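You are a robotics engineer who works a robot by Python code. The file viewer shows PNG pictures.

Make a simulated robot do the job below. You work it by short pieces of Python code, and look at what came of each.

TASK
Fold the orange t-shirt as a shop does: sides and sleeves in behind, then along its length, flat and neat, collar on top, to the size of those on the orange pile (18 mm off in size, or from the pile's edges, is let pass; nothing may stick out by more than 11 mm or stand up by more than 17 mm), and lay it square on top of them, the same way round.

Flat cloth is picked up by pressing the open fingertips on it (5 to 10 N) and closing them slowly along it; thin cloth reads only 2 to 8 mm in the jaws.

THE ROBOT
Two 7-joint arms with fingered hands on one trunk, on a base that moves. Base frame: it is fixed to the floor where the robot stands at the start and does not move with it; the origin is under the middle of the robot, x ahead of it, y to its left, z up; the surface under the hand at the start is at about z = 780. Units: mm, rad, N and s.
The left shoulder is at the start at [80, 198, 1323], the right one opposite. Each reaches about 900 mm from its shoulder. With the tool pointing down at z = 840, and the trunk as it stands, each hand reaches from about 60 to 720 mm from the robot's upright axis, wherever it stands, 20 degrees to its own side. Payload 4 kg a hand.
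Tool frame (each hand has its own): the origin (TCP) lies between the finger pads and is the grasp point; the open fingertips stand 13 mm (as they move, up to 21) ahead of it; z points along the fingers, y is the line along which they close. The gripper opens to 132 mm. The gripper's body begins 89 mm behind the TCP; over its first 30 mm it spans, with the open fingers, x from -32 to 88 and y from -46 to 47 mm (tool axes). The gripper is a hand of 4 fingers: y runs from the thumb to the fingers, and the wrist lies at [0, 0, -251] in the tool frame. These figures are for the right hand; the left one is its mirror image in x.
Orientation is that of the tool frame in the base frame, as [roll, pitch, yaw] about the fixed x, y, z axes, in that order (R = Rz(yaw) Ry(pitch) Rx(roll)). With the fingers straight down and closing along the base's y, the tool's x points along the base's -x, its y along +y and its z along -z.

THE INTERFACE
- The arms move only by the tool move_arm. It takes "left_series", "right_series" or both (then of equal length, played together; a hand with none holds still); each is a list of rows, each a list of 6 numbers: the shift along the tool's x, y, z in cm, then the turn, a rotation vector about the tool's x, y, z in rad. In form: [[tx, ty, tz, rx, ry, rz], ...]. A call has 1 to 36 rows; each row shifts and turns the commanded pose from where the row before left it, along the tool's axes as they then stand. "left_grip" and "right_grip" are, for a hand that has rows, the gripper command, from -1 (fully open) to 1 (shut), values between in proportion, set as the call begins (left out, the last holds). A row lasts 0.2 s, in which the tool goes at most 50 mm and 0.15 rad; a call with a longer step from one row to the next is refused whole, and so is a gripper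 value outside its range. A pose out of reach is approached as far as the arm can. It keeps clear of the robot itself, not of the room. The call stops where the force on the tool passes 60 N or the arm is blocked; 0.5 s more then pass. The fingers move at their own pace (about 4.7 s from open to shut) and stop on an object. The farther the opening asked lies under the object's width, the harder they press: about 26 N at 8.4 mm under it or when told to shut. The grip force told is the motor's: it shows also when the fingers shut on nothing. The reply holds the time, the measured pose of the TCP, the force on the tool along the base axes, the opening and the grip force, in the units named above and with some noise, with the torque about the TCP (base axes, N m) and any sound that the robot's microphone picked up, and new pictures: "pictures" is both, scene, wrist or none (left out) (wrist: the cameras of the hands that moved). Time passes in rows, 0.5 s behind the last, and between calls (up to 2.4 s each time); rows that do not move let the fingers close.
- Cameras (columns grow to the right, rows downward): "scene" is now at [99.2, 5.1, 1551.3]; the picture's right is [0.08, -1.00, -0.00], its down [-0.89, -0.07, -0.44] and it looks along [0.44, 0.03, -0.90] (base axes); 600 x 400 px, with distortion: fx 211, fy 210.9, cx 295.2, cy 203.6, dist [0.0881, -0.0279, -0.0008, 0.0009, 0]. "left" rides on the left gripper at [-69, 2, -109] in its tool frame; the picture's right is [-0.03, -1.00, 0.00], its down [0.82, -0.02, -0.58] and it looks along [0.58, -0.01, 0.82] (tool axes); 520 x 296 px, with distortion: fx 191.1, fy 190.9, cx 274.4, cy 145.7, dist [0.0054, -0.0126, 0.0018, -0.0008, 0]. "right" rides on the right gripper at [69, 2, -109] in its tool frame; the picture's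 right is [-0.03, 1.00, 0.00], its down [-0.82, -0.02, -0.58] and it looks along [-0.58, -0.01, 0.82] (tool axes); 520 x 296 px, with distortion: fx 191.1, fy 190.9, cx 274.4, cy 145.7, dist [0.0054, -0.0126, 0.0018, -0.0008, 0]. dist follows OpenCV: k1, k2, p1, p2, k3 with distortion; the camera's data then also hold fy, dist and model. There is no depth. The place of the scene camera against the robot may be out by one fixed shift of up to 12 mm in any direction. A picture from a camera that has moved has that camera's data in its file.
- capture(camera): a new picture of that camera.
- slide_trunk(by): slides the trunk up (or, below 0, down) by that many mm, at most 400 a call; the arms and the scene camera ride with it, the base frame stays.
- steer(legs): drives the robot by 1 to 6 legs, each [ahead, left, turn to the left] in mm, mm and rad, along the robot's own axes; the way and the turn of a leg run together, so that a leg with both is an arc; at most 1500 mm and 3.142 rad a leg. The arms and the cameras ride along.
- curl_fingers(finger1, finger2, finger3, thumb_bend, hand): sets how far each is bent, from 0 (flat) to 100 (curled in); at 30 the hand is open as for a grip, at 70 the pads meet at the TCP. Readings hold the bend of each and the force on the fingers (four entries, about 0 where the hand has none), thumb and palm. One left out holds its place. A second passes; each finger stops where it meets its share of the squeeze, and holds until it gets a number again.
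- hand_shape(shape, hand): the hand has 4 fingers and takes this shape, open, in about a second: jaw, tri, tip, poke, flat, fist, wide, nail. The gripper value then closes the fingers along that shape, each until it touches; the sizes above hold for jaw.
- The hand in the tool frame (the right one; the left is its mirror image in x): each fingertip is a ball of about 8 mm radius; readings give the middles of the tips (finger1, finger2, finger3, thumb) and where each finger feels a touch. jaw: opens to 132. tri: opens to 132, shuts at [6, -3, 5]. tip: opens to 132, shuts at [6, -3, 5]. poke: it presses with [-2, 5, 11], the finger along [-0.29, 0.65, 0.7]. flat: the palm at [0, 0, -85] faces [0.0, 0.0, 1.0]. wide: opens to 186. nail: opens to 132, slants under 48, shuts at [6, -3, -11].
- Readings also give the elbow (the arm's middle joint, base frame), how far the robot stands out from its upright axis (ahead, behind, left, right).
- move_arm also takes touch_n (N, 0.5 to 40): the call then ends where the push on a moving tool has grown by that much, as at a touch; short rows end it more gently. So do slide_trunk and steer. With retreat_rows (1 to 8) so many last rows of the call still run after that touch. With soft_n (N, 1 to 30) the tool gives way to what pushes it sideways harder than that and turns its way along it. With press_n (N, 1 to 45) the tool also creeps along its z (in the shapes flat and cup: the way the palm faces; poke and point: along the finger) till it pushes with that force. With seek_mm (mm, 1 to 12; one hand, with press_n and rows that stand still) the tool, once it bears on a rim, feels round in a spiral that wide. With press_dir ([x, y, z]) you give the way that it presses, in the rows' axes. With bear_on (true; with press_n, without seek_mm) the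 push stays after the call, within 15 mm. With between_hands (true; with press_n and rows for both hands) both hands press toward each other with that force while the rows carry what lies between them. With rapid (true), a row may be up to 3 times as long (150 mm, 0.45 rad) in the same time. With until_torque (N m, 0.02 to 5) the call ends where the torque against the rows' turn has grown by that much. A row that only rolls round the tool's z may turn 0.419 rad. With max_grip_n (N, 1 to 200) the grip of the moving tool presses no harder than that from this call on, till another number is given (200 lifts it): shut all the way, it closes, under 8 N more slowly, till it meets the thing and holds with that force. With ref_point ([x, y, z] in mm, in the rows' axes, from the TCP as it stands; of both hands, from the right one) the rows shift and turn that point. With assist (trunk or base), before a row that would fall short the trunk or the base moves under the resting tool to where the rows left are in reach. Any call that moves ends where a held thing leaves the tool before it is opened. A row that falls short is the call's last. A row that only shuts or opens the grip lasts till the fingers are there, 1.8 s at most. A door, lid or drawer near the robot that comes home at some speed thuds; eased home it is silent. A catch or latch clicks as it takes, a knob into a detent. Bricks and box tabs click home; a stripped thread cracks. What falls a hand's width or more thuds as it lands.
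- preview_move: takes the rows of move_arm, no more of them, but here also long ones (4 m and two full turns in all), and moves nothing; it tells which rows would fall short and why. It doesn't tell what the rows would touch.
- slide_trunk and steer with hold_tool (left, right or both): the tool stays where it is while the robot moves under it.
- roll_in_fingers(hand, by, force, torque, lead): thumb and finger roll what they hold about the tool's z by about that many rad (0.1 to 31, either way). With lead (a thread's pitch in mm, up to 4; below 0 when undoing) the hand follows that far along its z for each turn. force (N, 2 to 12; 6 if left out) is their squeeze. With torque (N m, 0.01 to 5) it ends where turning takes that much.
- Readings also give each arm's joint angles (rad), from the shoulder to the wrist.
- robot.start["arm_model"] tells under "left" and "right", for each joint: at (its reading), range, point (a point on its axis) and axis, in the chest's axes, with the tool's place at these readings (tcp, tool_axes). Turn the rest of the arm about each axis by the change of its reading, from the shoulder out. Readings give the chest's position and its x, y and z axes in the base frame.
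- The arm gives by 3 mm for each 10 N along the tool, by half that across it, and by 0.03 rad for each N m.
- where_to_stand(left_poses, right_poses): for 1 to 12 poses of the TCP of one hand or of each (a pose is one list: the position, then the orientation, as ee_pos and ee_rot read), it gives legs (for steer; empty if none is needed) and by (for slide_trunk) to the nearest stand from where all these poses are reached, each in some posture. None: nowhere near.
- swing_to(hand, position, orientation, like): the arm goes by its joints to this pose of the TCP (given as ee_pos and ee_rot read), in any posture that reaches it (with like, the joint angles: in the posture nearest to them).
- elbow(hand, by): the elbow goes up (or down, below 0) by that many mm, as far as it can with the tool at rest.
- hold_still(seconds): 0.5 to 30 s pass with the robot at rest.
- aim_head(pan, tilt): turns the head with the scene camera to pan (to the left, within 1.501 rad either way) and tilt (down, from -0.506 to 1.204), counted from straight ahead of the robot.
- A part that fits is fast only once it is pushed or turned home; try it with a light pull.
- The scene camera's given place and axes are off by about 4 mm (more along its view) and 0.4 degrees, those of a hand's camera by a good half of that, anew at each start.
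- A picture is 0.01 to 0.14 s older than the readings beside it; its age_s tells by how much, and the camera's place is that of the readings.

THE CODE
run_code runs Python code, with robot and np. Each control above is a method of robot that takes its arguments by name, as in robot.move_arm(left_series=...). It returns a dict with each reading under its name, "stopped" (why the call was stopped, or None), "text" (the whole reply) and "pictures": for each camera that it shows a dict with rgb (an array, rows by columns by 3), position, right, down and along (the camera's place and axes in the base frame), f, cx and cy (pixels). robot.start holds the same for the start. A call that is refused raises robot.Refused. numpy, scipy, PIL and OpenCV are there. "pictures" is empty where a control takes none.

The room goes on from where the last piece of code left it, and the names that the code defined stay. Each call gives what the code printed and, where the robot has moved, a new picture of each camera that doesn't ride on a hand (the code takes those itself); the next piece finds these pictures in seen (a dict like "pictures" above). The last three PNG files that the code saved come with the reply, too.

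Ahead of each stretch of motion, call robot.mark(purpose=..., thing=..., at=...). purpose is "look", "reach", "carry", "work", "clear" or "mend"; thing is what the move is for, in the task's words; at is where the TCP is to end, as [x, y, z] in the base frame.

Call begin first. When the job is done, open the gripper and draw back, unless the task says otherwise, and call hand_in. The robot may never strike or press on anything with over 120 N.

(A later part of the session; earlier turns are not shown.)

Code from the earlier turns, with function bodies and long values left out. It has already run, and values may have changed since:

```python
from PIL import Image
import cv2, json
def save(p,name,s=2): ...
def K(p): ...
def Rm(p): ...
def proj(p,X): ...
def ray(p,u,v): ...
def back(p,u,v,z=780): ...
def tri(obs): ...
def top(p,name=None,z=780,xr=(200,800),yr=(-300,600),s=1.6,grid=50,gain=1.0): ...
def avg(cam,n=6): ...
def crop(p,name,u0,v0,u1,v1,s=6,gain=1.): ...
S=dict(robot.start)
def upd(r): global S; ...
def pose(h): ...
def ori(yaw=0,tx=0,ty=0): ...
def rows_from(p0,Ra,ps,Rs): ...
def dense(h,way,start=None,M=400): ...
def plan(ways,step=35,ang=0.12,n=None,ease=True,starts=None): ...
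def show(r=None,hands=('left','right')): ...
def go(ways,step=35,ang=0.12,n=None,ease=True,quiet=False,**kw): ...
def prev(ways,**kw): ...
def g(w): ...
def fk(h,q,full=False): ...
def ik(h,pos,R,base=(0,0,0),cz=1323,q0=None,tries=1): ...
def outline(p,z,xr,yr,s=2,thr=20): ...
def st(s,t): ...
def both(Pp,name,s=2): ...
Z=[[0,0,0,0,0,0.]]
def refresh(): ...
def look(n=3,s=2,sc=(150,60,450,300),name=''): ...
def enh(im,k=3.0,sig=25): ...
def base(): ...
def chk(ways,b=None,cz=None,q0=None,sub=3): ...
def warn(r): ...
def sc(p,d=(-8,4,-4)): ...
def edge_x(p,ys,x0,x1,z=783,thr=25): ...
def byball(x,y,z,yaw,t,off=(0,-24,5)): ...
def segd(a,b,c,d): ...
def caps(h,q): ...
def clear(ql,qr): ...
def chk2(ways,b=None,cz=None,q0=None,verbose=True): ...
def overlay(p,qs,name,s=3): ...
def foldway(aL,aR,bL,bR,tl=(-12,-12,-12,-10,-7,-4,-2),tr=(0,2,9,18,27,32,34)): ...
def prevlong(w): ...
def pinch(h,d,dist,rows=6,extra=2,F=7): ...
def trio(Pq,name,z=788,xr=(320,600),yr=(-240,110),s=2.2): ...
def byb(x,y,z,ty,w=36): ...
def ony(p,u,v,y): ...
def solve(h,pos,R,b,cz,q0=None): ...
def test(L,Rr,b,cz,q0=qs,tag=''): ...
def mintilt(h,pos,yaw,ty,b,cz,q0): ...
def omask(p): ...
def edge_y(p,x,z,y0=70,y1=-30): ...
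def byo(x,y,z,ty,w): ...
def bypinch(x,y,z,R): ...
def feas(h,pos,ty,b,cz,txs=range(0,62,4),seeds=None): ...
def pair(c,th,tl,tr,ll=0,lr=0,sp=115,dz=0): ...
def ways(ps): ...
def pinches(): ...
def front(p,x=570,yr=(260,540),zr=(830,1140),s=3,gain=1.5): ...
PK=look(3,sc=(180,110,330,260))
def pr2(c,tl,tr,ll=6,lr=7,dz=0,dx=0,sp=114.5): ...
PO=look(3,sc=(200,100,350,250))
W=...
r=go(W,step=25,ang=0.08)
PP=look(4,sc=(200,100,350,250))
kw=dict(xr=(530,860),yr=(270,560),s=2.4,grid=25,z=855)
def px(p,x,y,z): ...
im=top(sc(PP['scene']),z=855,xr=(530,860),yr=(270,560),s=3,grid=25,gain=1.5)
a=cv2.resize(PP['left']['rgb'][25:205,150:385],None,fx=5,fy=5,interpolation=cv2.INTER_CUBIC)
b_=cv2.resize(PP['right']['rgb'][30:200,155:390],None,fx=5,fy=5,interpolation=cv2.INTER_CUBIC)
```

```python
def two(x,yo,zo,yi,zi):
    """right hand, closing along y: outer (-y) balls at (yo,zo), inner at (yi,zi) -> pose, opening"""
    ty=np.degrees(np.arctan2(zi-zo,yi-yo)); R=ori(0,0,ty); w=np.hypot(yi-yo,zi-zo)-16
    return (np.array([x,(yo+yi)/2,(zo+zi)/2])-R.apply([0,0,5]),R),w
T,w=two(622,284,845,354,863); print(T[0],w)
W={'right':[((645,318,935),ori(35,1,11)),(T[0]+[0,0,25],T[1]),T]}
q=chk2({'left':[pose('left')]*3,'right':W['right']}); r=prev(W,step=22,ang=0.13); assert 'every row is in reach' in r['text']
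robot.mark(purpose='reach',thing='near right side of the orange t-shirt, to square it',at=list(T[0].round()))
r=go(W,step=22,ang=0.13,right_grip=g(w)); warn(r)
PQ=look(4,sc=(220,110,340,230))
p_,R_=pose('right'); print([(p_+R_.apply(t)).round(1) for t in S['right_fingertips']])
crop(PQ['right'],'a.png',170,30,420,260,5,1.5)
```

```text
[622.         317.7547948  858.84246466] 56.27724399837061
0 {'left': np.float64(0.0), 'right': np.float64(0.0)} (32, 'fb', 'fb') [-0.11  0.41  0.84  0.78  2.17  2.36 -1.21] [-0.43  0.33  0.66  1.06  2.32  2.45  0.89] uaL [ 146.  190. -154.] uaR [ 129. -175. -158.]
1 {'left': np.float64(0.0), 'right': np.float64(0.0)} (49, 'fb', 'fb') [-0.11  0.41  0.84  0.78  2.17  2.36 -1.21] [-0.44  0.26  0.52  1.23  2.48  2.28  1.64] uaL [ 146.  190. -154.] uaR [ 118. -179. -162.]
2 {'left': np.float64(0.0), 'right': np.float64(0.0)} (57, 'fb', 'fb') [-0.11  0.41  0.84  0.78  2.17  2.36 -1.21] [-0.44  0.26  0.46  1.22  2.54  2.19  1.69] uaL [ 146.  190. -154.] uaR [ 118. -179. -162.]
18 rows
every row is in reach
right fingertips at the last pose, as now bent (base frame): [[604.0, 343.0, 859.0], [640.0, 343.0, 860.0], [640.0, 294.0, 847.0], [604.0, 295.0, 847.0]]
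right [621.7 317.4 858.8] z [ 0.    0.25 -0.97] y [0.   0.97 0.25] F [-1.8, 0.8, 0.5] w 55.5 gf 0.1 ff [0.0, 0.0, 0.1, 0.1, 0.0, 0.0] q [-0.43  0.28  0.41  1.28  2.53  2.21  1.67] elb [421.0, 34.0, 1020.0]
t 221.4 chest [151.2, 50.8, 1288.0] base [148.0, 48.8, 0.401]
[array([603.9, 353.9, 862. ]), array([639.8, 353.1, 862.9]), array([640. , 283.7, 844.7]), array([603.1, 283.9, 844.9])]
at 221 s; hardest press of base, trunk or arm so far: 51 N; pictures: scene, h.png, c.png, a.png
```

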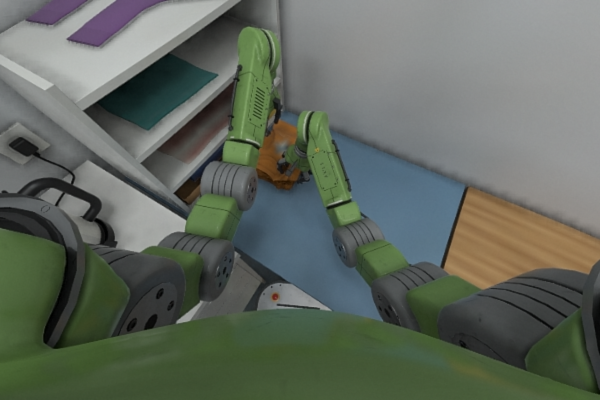

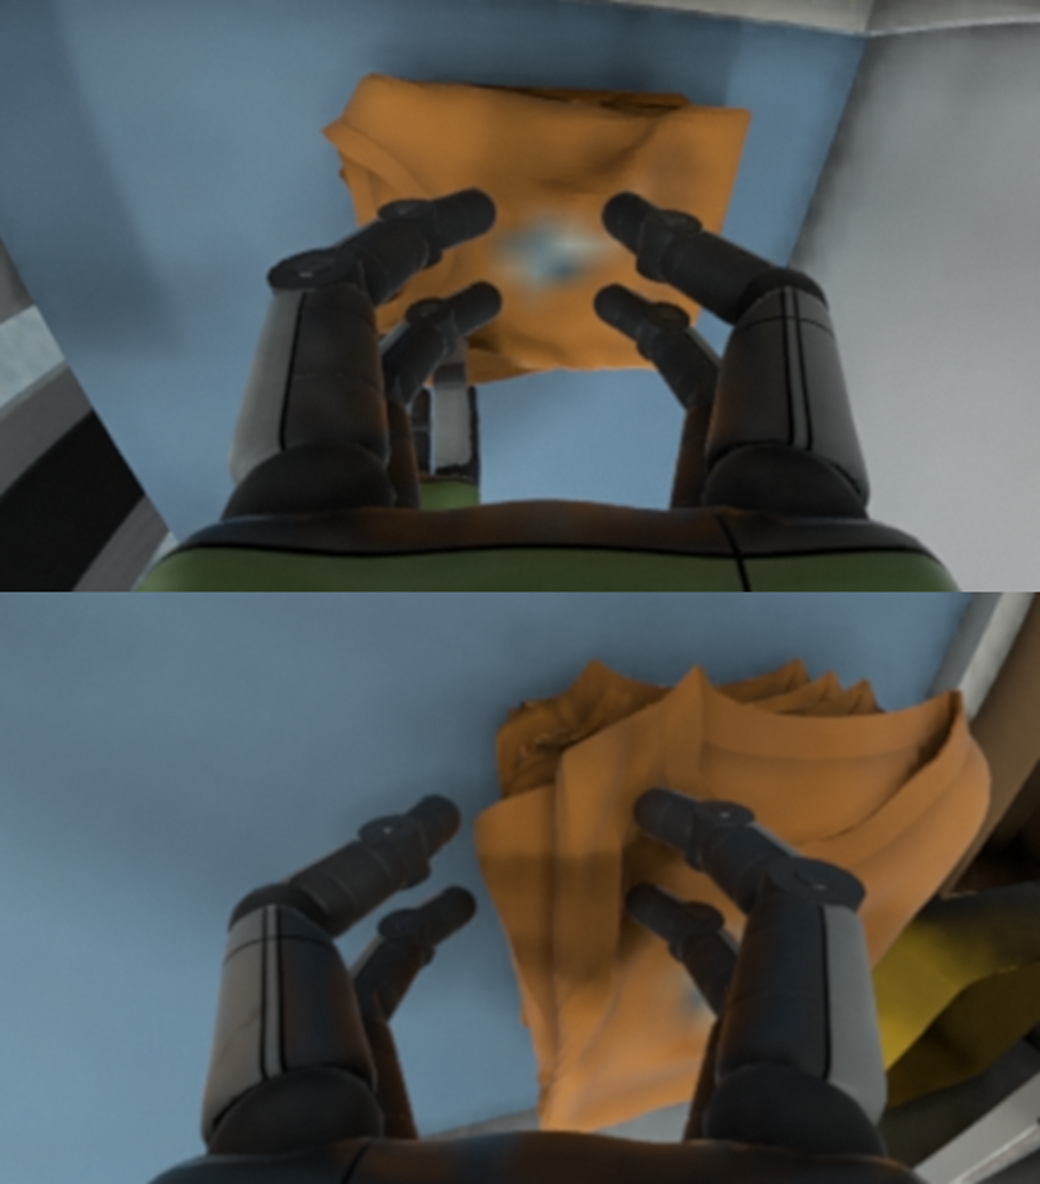

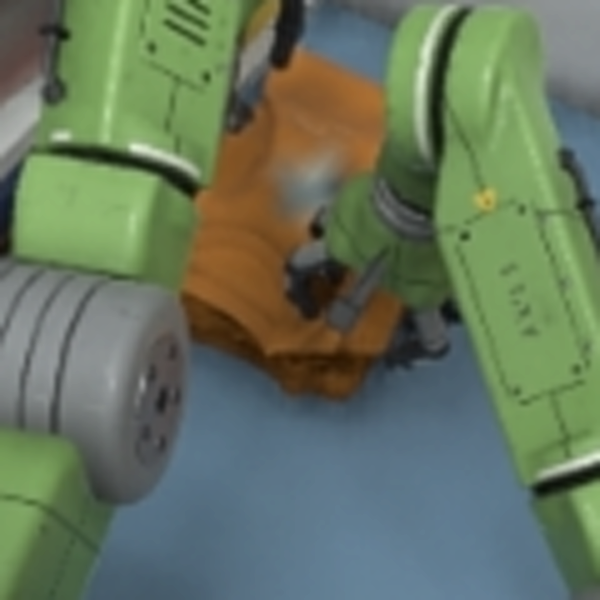

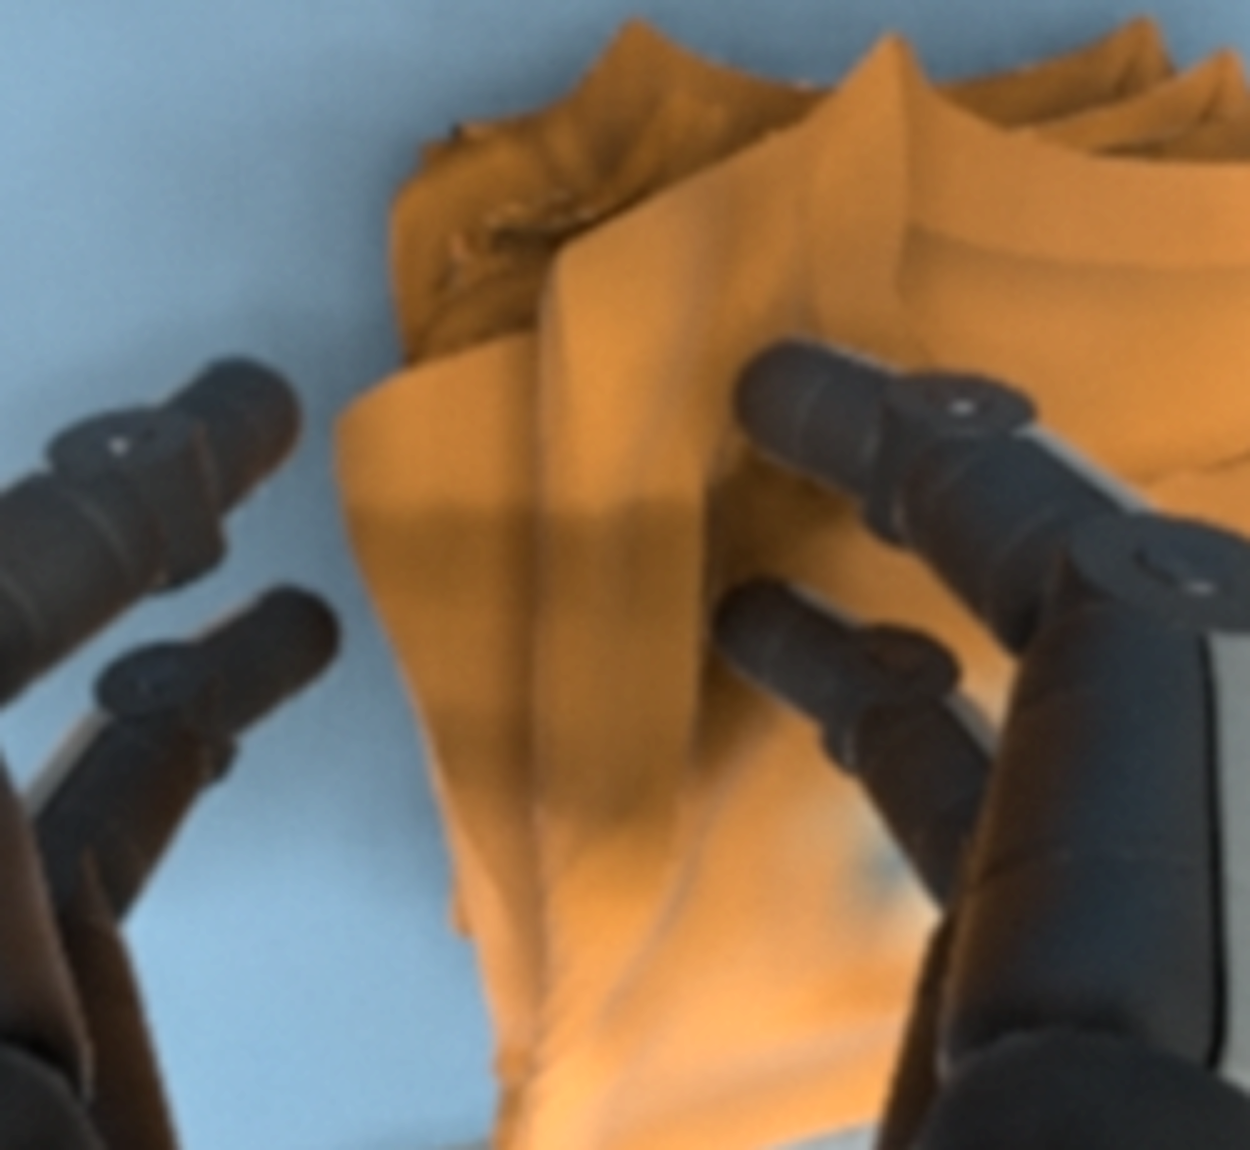

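```python
T,w=two(622,289,845.5,338,860.5); print(T[0],w)
robot.mark(purpose='work',thing='square the top half of the orange t-shirt over its hem',at=list(T[0].round()))
r=go({'right':[T]},n=4,ease=False,right_grip=g(w)); warn(r)
PR=look(4,sc=(220,110,340,230))
p_,R_=pose('right'); print([(p_+R_.apply(t)).round(1) for t in S['right_fingertips']])
def cmp2(A,B,name='a.png',z=856):
    kw=dict(xr=(540,850),yr=(270,540),s=2.2,grid=25,z=z)
    ims=[[top(Q['left'],gain=1.5,**kw) for Q in (A,B)],[top(Q['right'],gain=1.4,**kw) for Q in (A,B)]]
    Image.fromarray(enh(np.vstack([np.hstack(i) for i in ims]),2)).save(name)
cmp2(PQ,PR)
```

```text
[622.         312.03642864 857.78099978] 35.24451190127583
right [622.7 311.4 858.6] z [ 0.    0.29 -0.96] y [-0.    0.96  0.29] F [-1.7, 1.3, 2.7] w 20.9 gf 3.5 ff [0.0, 0.0, 0.1, 0.1, 0.0, 0.1] q [-0.4   0.24  0.41  1.33  2.58  2.18  1.68] elb [417.0, 23.0, 1013.0]
t 222.7 chest [151.0, 50.6, 1288.1] base [148.0, 48.8, 0.401]
[array([604.6, 321. , 860.5]), array([640.7, 323.8, 859.7]), array([640.5, 302. , 854.6]), array([603.9, 300.5, 854. ])]
at 224 s; hardest press of base, trunk or arm so far: 51 N; pictures: scene, h.png, c.png, a.png
```

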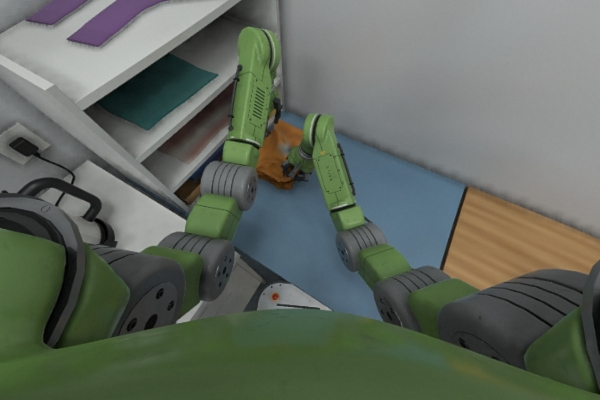

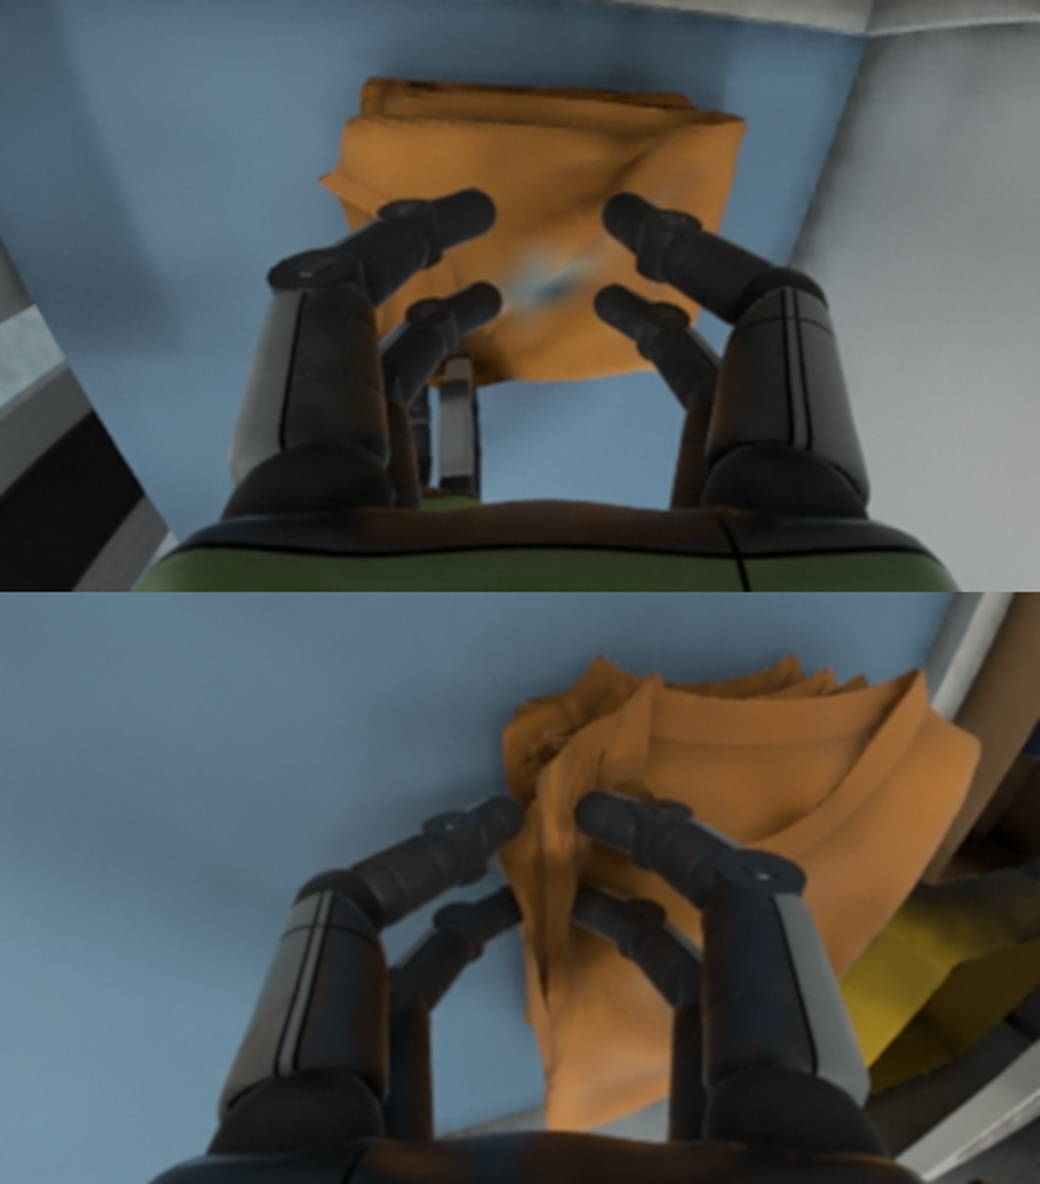

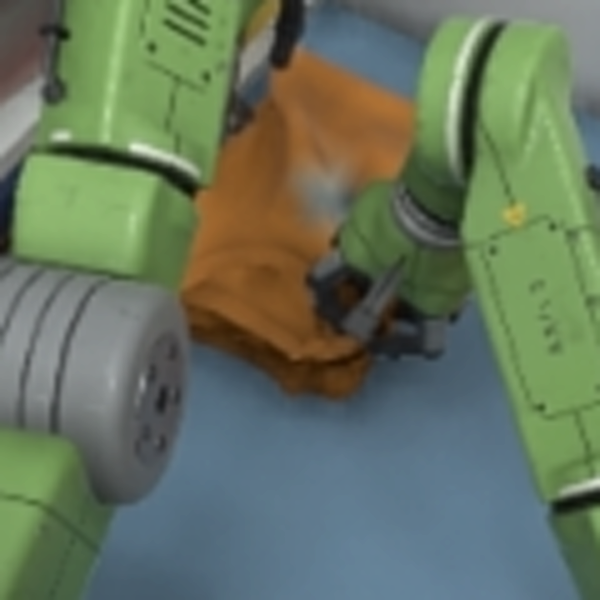

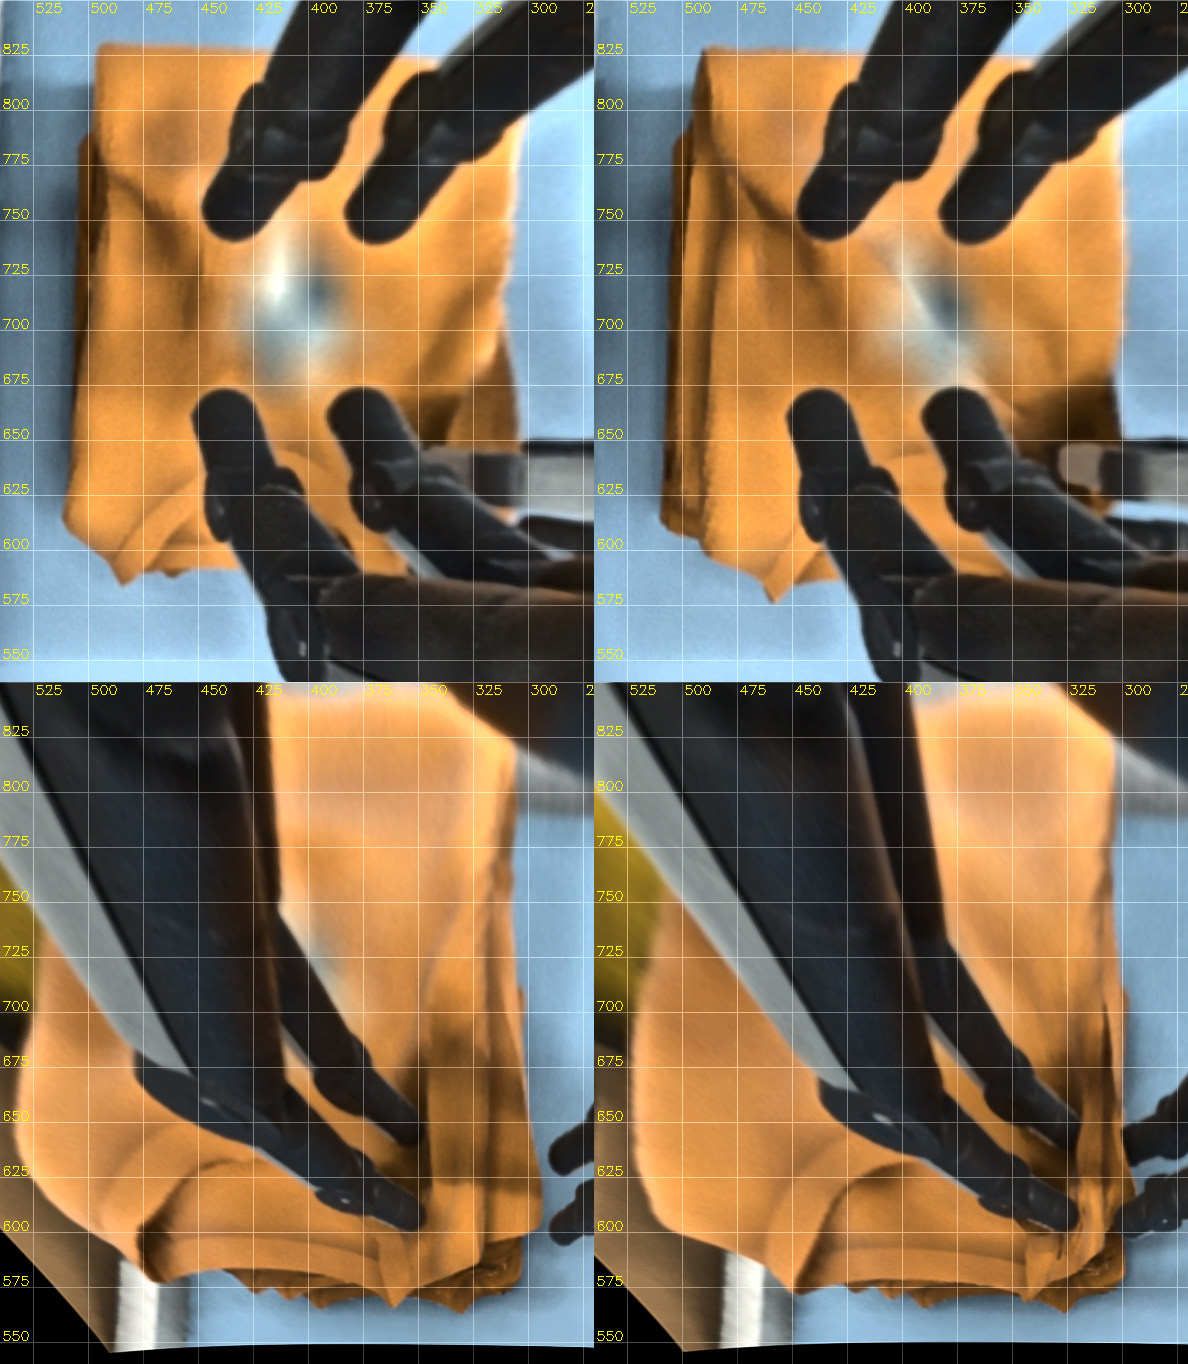

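```python
print(r['text'][:1500])
crop(PR['right'],'a.png',225,30,385,275,6,1.6)
a=cv2.resize(PR['left']['rgb'][25:205,150:385],None,fx=5,fy=5,interpolation=cv2.INTER_CUBIC)
Image.fromarray(enh(np.clip(a*1.6,0,255).astype(np.uint8),3)).save('b.png')
PR['scene']=avg('scene',8)
im=top(sc(PR['scene']),z=855,xr=(530,860),yr=(270,560),s=3,grid=25,gain=1.5); Image.fromarray(enh(im,2)).save('c.png')
```

```text
t: 222.7
left_ee_pos: [688.2, 449.1, 975.2]
left_ee_rot: [-2.995, 0.14, -1.566]
left_wrist_force: [-0.7, 0.7, -0.4]
left_moment: [0.1, -0.1, -0.17]
left_grip_width: 34.2
left_finger_force: 0.0
left_shape: jaw
left_bend: [60.0, 60.0, 59.0, 60.0]
left_finger forces: [0.0, 0.1, 0.0, 0.1, 0.1, 0.1]
left_fingertips: [[-18.0, 24.7, 5.2], [17.9, 25.3, 4.7], [17.5, -25.4, 5.0], [-17.3, -25.5, 5.0]]
left_joint angles: [-0.119, 0.419, 0.84, 0.78, 2.166, 2.356, -1.21]
left_elbow: [372.0, 330.0, 1118.0]
right_ee_pos: [622.7, 311.4, 858.6]
right_ee_rot: [2.847, 0.002, -3.142]
right_wrist_force: [-1.7, 1.3, 2.7]
right_moment: [-0.23, -0.24, -0.17]
right_grip_width: 20.9
right_finger_force: 3.5
right_shape: jaw
right_bend: [70.0, 69.0, 70.0, 65.0]
right_finger forces: [0.0, 0.0, 0.1, 0.1, 0.0, 0.1]
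right_fingertips: [[18.1, 9.7, 0.9], [-18.0, 12.2, 2.6], [-17.8, -10.2, 1.1], [18.8, -11.8, 1.2]]
right_joint angles: [-0.405, 0.243, 0.408, 1.326, 2.58, 2.182, 1.676]
right_elbow: [417.0, 23.0, 1013.0]
right joints allow a turn about the tool's z of: [1.222, -4.712]
trunk travel left (down, up): [-698.0, 142.0]
robot x, y, heading: [148.0, 48.8, 0.401]
stands out: [720.0, 280.0, 280.0, 290.0]
chest position: [151.0, 50.6, 1288.1]
chest axes: [[0.9181, 0.3963, -0.0028], [-0.3963, 0.9181, -0.0004], [0.0024, 0.0014, 1.0]]
head pan, tilt: [0.077, 1.112]
hardest press of base, trunk or arm so far: 51 N
stops so far: 2
at 224 s; hardest press of base, trunk or arm so far: 51 N; pictures: a.png, b.png, c.png
```

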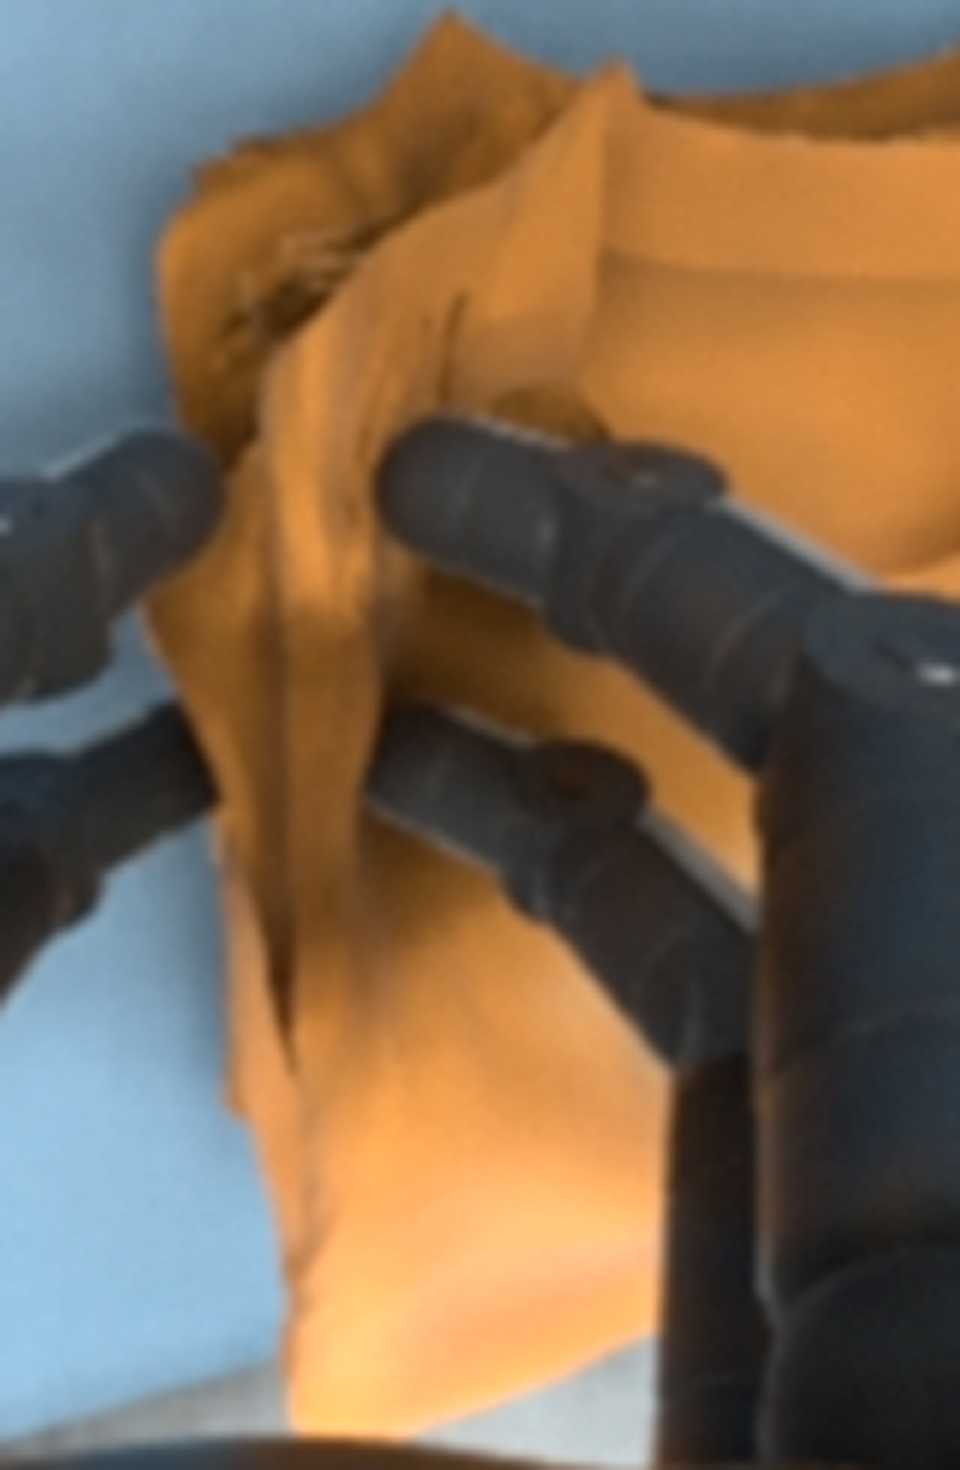

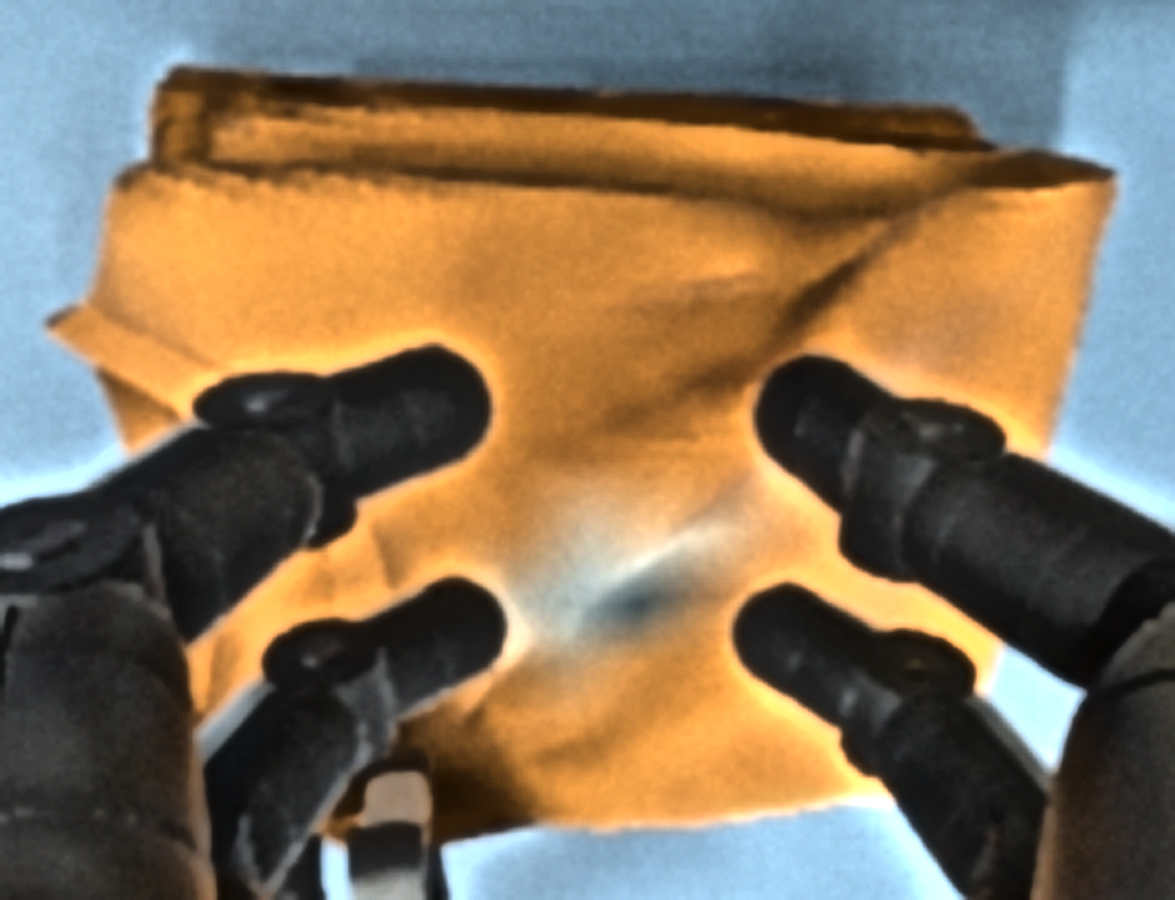

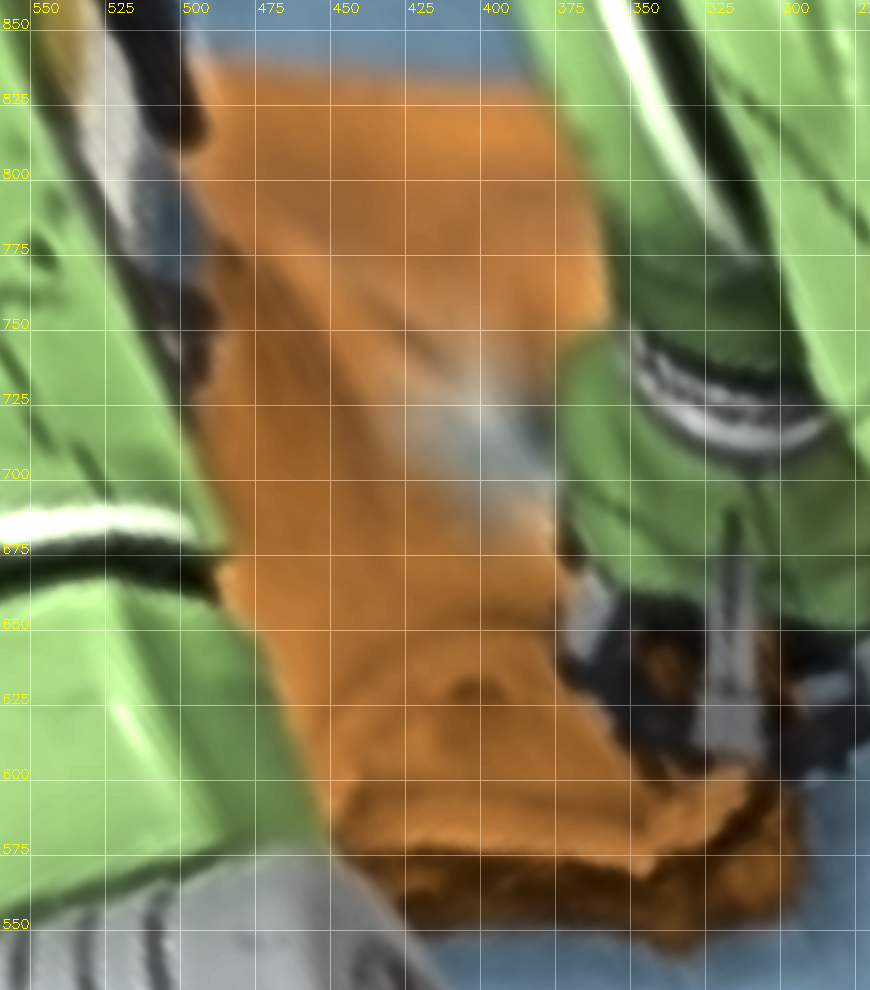

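```python
pl_=avg('left',12); pr_=avg('right',8)
kw=dict(xr=(560,850),yr=(440,540),s=5,grid=25)
ims=[top(PK['left'],gain=1.6,z=835,**kw),top(pl_,gain=1.8,z=835,**kw),top(pl_,gain=1.8,z=848,**kw)]
Image.fromarray(np.hstack(ims)).save('a.png'); print(robot.hold_still.__doc__ if hasattr(robot.hold_still,'__doc__') else '')
```

```text
None
at 224 s; hardest press of base, trunk or arm so far: 51 N; pictures: a.png
```

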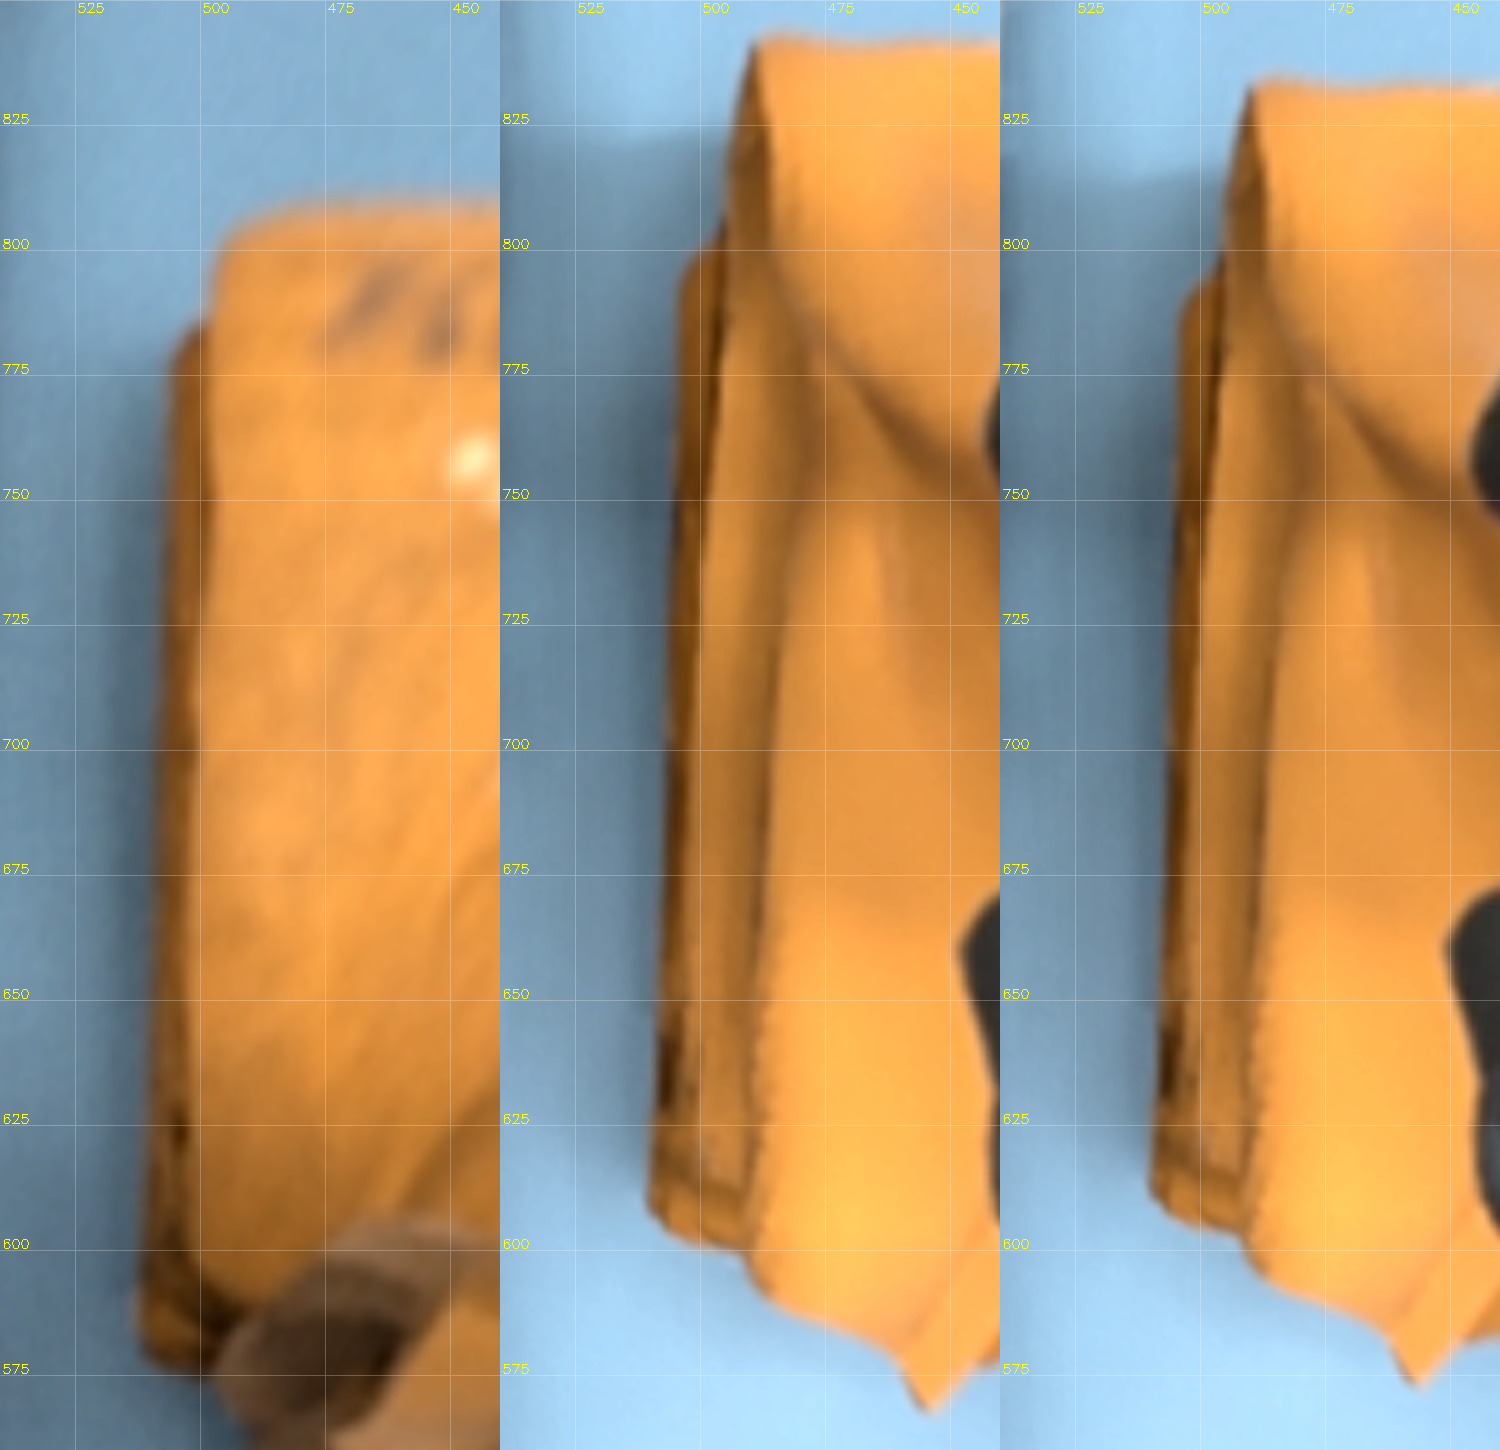

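```python
RL=ori(90,0,5)
TL=(np.array([678,449,865.5])-RL.apply([0,0,5]),RL)
W={'left':[((682,449,915),ori(90,3,6)),TL]}
q=chk2({'left':W['left']+[(TL[0]+[0,13,0],RL)],'right':[pose('right')]*2+[(pose('right')[0]+[0,12,0],pose('right')[1])]}); r=prev(W,step=14,ang=0.05); assert 'every row is in reach' in r['text']
robot.mark(purpose='reach',thing='left side of the orange t-shirt, to square it on the pile',at=list(TL[0].round()))
pl_=plan(W,step=14,ang=0.05)
r=upd(robot.move_arm(left_series=pl_['left_series']+Z*3,left_grip=g(70))); show(r); warn(r); print(S['left_mean force'])
PS=look(4,sc=(220,110,340,230))
for h in ('left','right'):
    p_,R_=pose(h); print([(p_+R_.apply(t)).round(1) for t in S[h+'_fingertips']])
```

```text
0 {'left': np.float64(0.0), 'right': np.float64(0.0)} (62, 'fb', 'fb') [-0.1   0.47  0.69  0.72  2.24  2.26 -1.14] [-0.41  0.25  0.4   1.32  2.58  2.18  1.68] uaL [ 155.  190. -149.] uaR [ 117. -181. -163.]
1 {'left': np.float64(0.0), 'right': np.float64(0.0)} (59, 'fb', 'fb') [-0.1   0.52  0.57  0.68  2.3   2.16 -1.07] [-0.41  0.25  0.4   1.32  2.58  2.18  1.68] uaL [ 163.  189. -145.] uaR [ 117. -181. -163.]
2 {'left': np.float64(0.0), 'right': np.float64(0.0)} (58, 'fb', 'fb') [-0.08  0.55  0.55  0.66  2.31  2.14 -1.08] [-0.43  0.28  0.38  1.29  2.59  2.15  1.71] uaL [ 166.  191. -143.] uaR [ 122. -178. -161.]
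11 rows
every row is in reach
left fingertips at the last pose, as now bent (base frame): [[653.0, 467.0, 867.0], [654.0, 431.0, 863.0], [705.0, 432.0, 863.0], [703.0, 467.0, 866.0]]
left [678.2 448.7 870. ] z [-0.    0.08 -1.  ] y [-1. -0.  0.] F [0.1, 1.5, 1.6] w 69.5 gf 0.0 ff [0.0, 0.0, 0.0, 0.0, 0.1, 0.0] q [-0.11  0.54  0.55  0.68  2.3   2.17 -1.07] elb [384.0, 336.0, 1098.0]
right [622.4 311.  858.5] z [ 0.    0.29 -0.96] y [-0.    0.96  0.29] F [-1.4, 0.8, 2.9] w 17.5 gf 0.2 ff [0.0, 0.0, 0.0, 0.1, 0.1, 0.0] q [-0.4   0.24  0.41  1.33  2.58  2.18  1.68] elb [417.0, 23.0, 1013.0]
t 227.4 chest [151.0, 50.3, 1288.1] base [148.0, 48.8, 0.401]
[0.38, 1.63, 1.49]
[array([635.4, 467.3, 867.2]), array([635.3, 430.9, 862.1]), array([720.8, 431.7, 864.4]), array([721.5, 467.5, 866.3])]
[array([604.9, 328.4, 858.8]), array([640. , 326.9, 858.9]), array([640.3, 297.9, 849.4]), array([604.2, 300.1, 849.4])]
at 227 s; hardest press of base, trunk or arm so far: 51 N; pictures: scene, h.png, c.png
```

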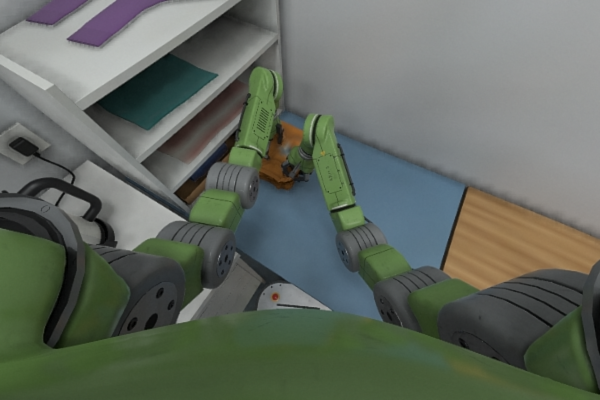

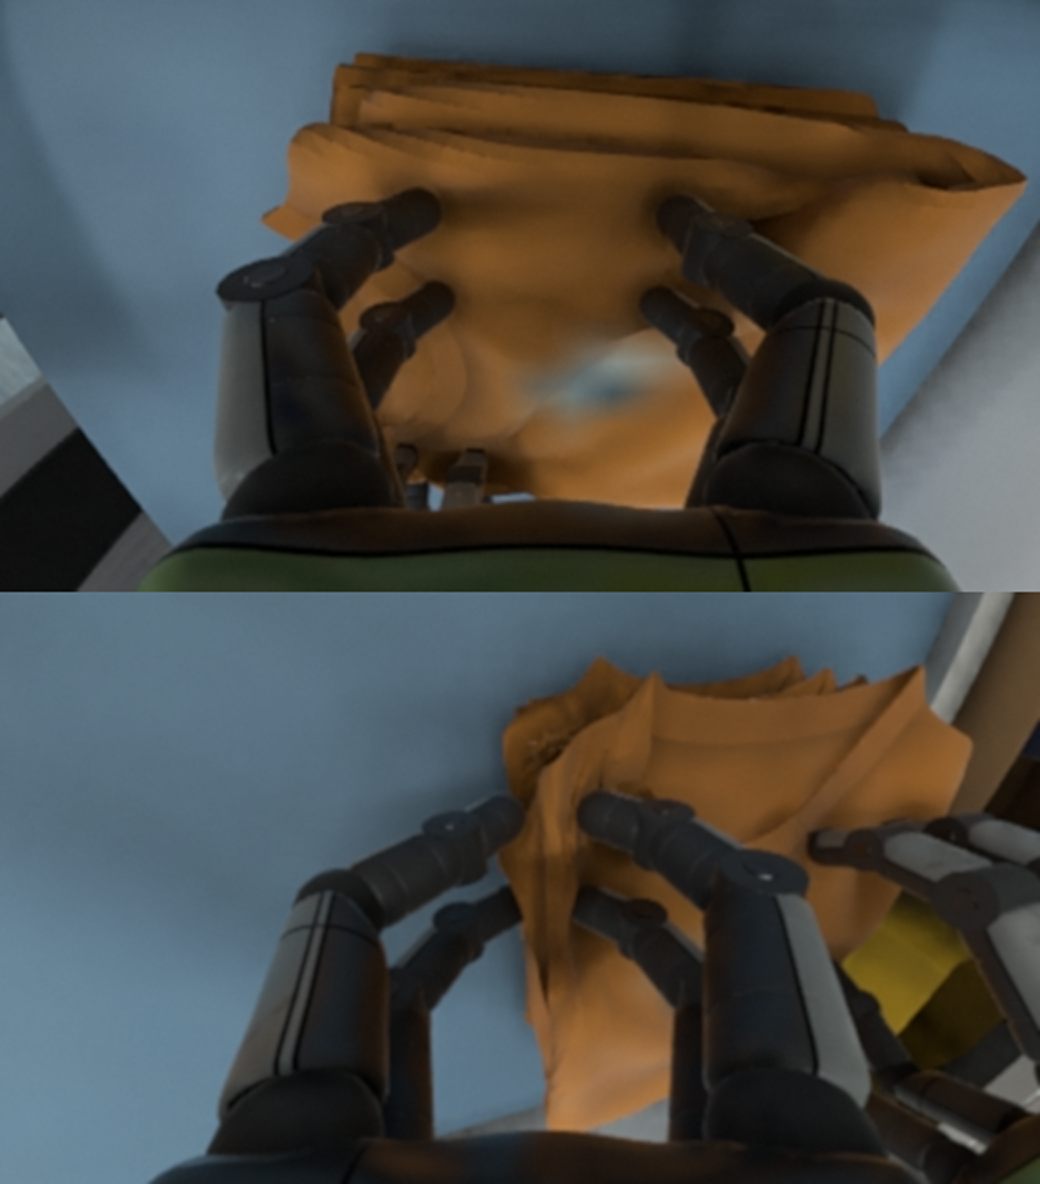

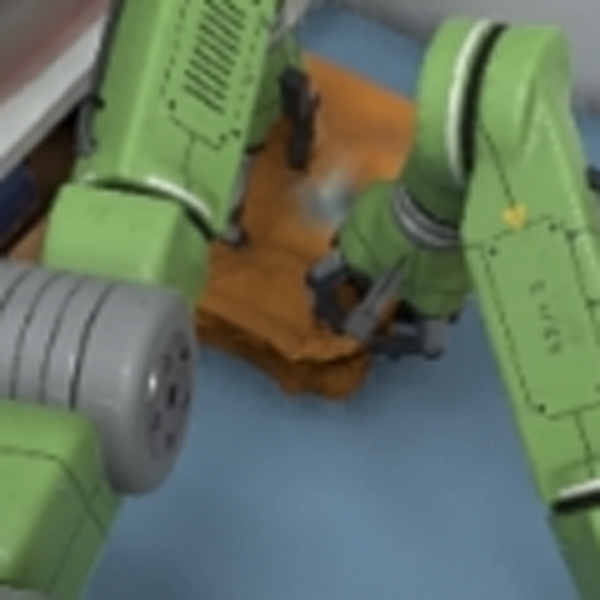

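```python
pl_=avg('left',10); print(pl_['position'])
crop(pl_,'b.png',120,15,520,130,4,2.0)
kw=dict(xr=(560,850),yr=(440,540),s=5,grid=25)
ims=[top(pl_,gain=2.0,z=z,**kw) for z in (835,845,862)]
Image.fromarray(np.hstack(ims)).save('a.png')
```

```text
[676.9 508.3 983.9]
at 227 s; hardest press of base, trunk or arm so far: 51 N; pictures: b.png, a.png
```

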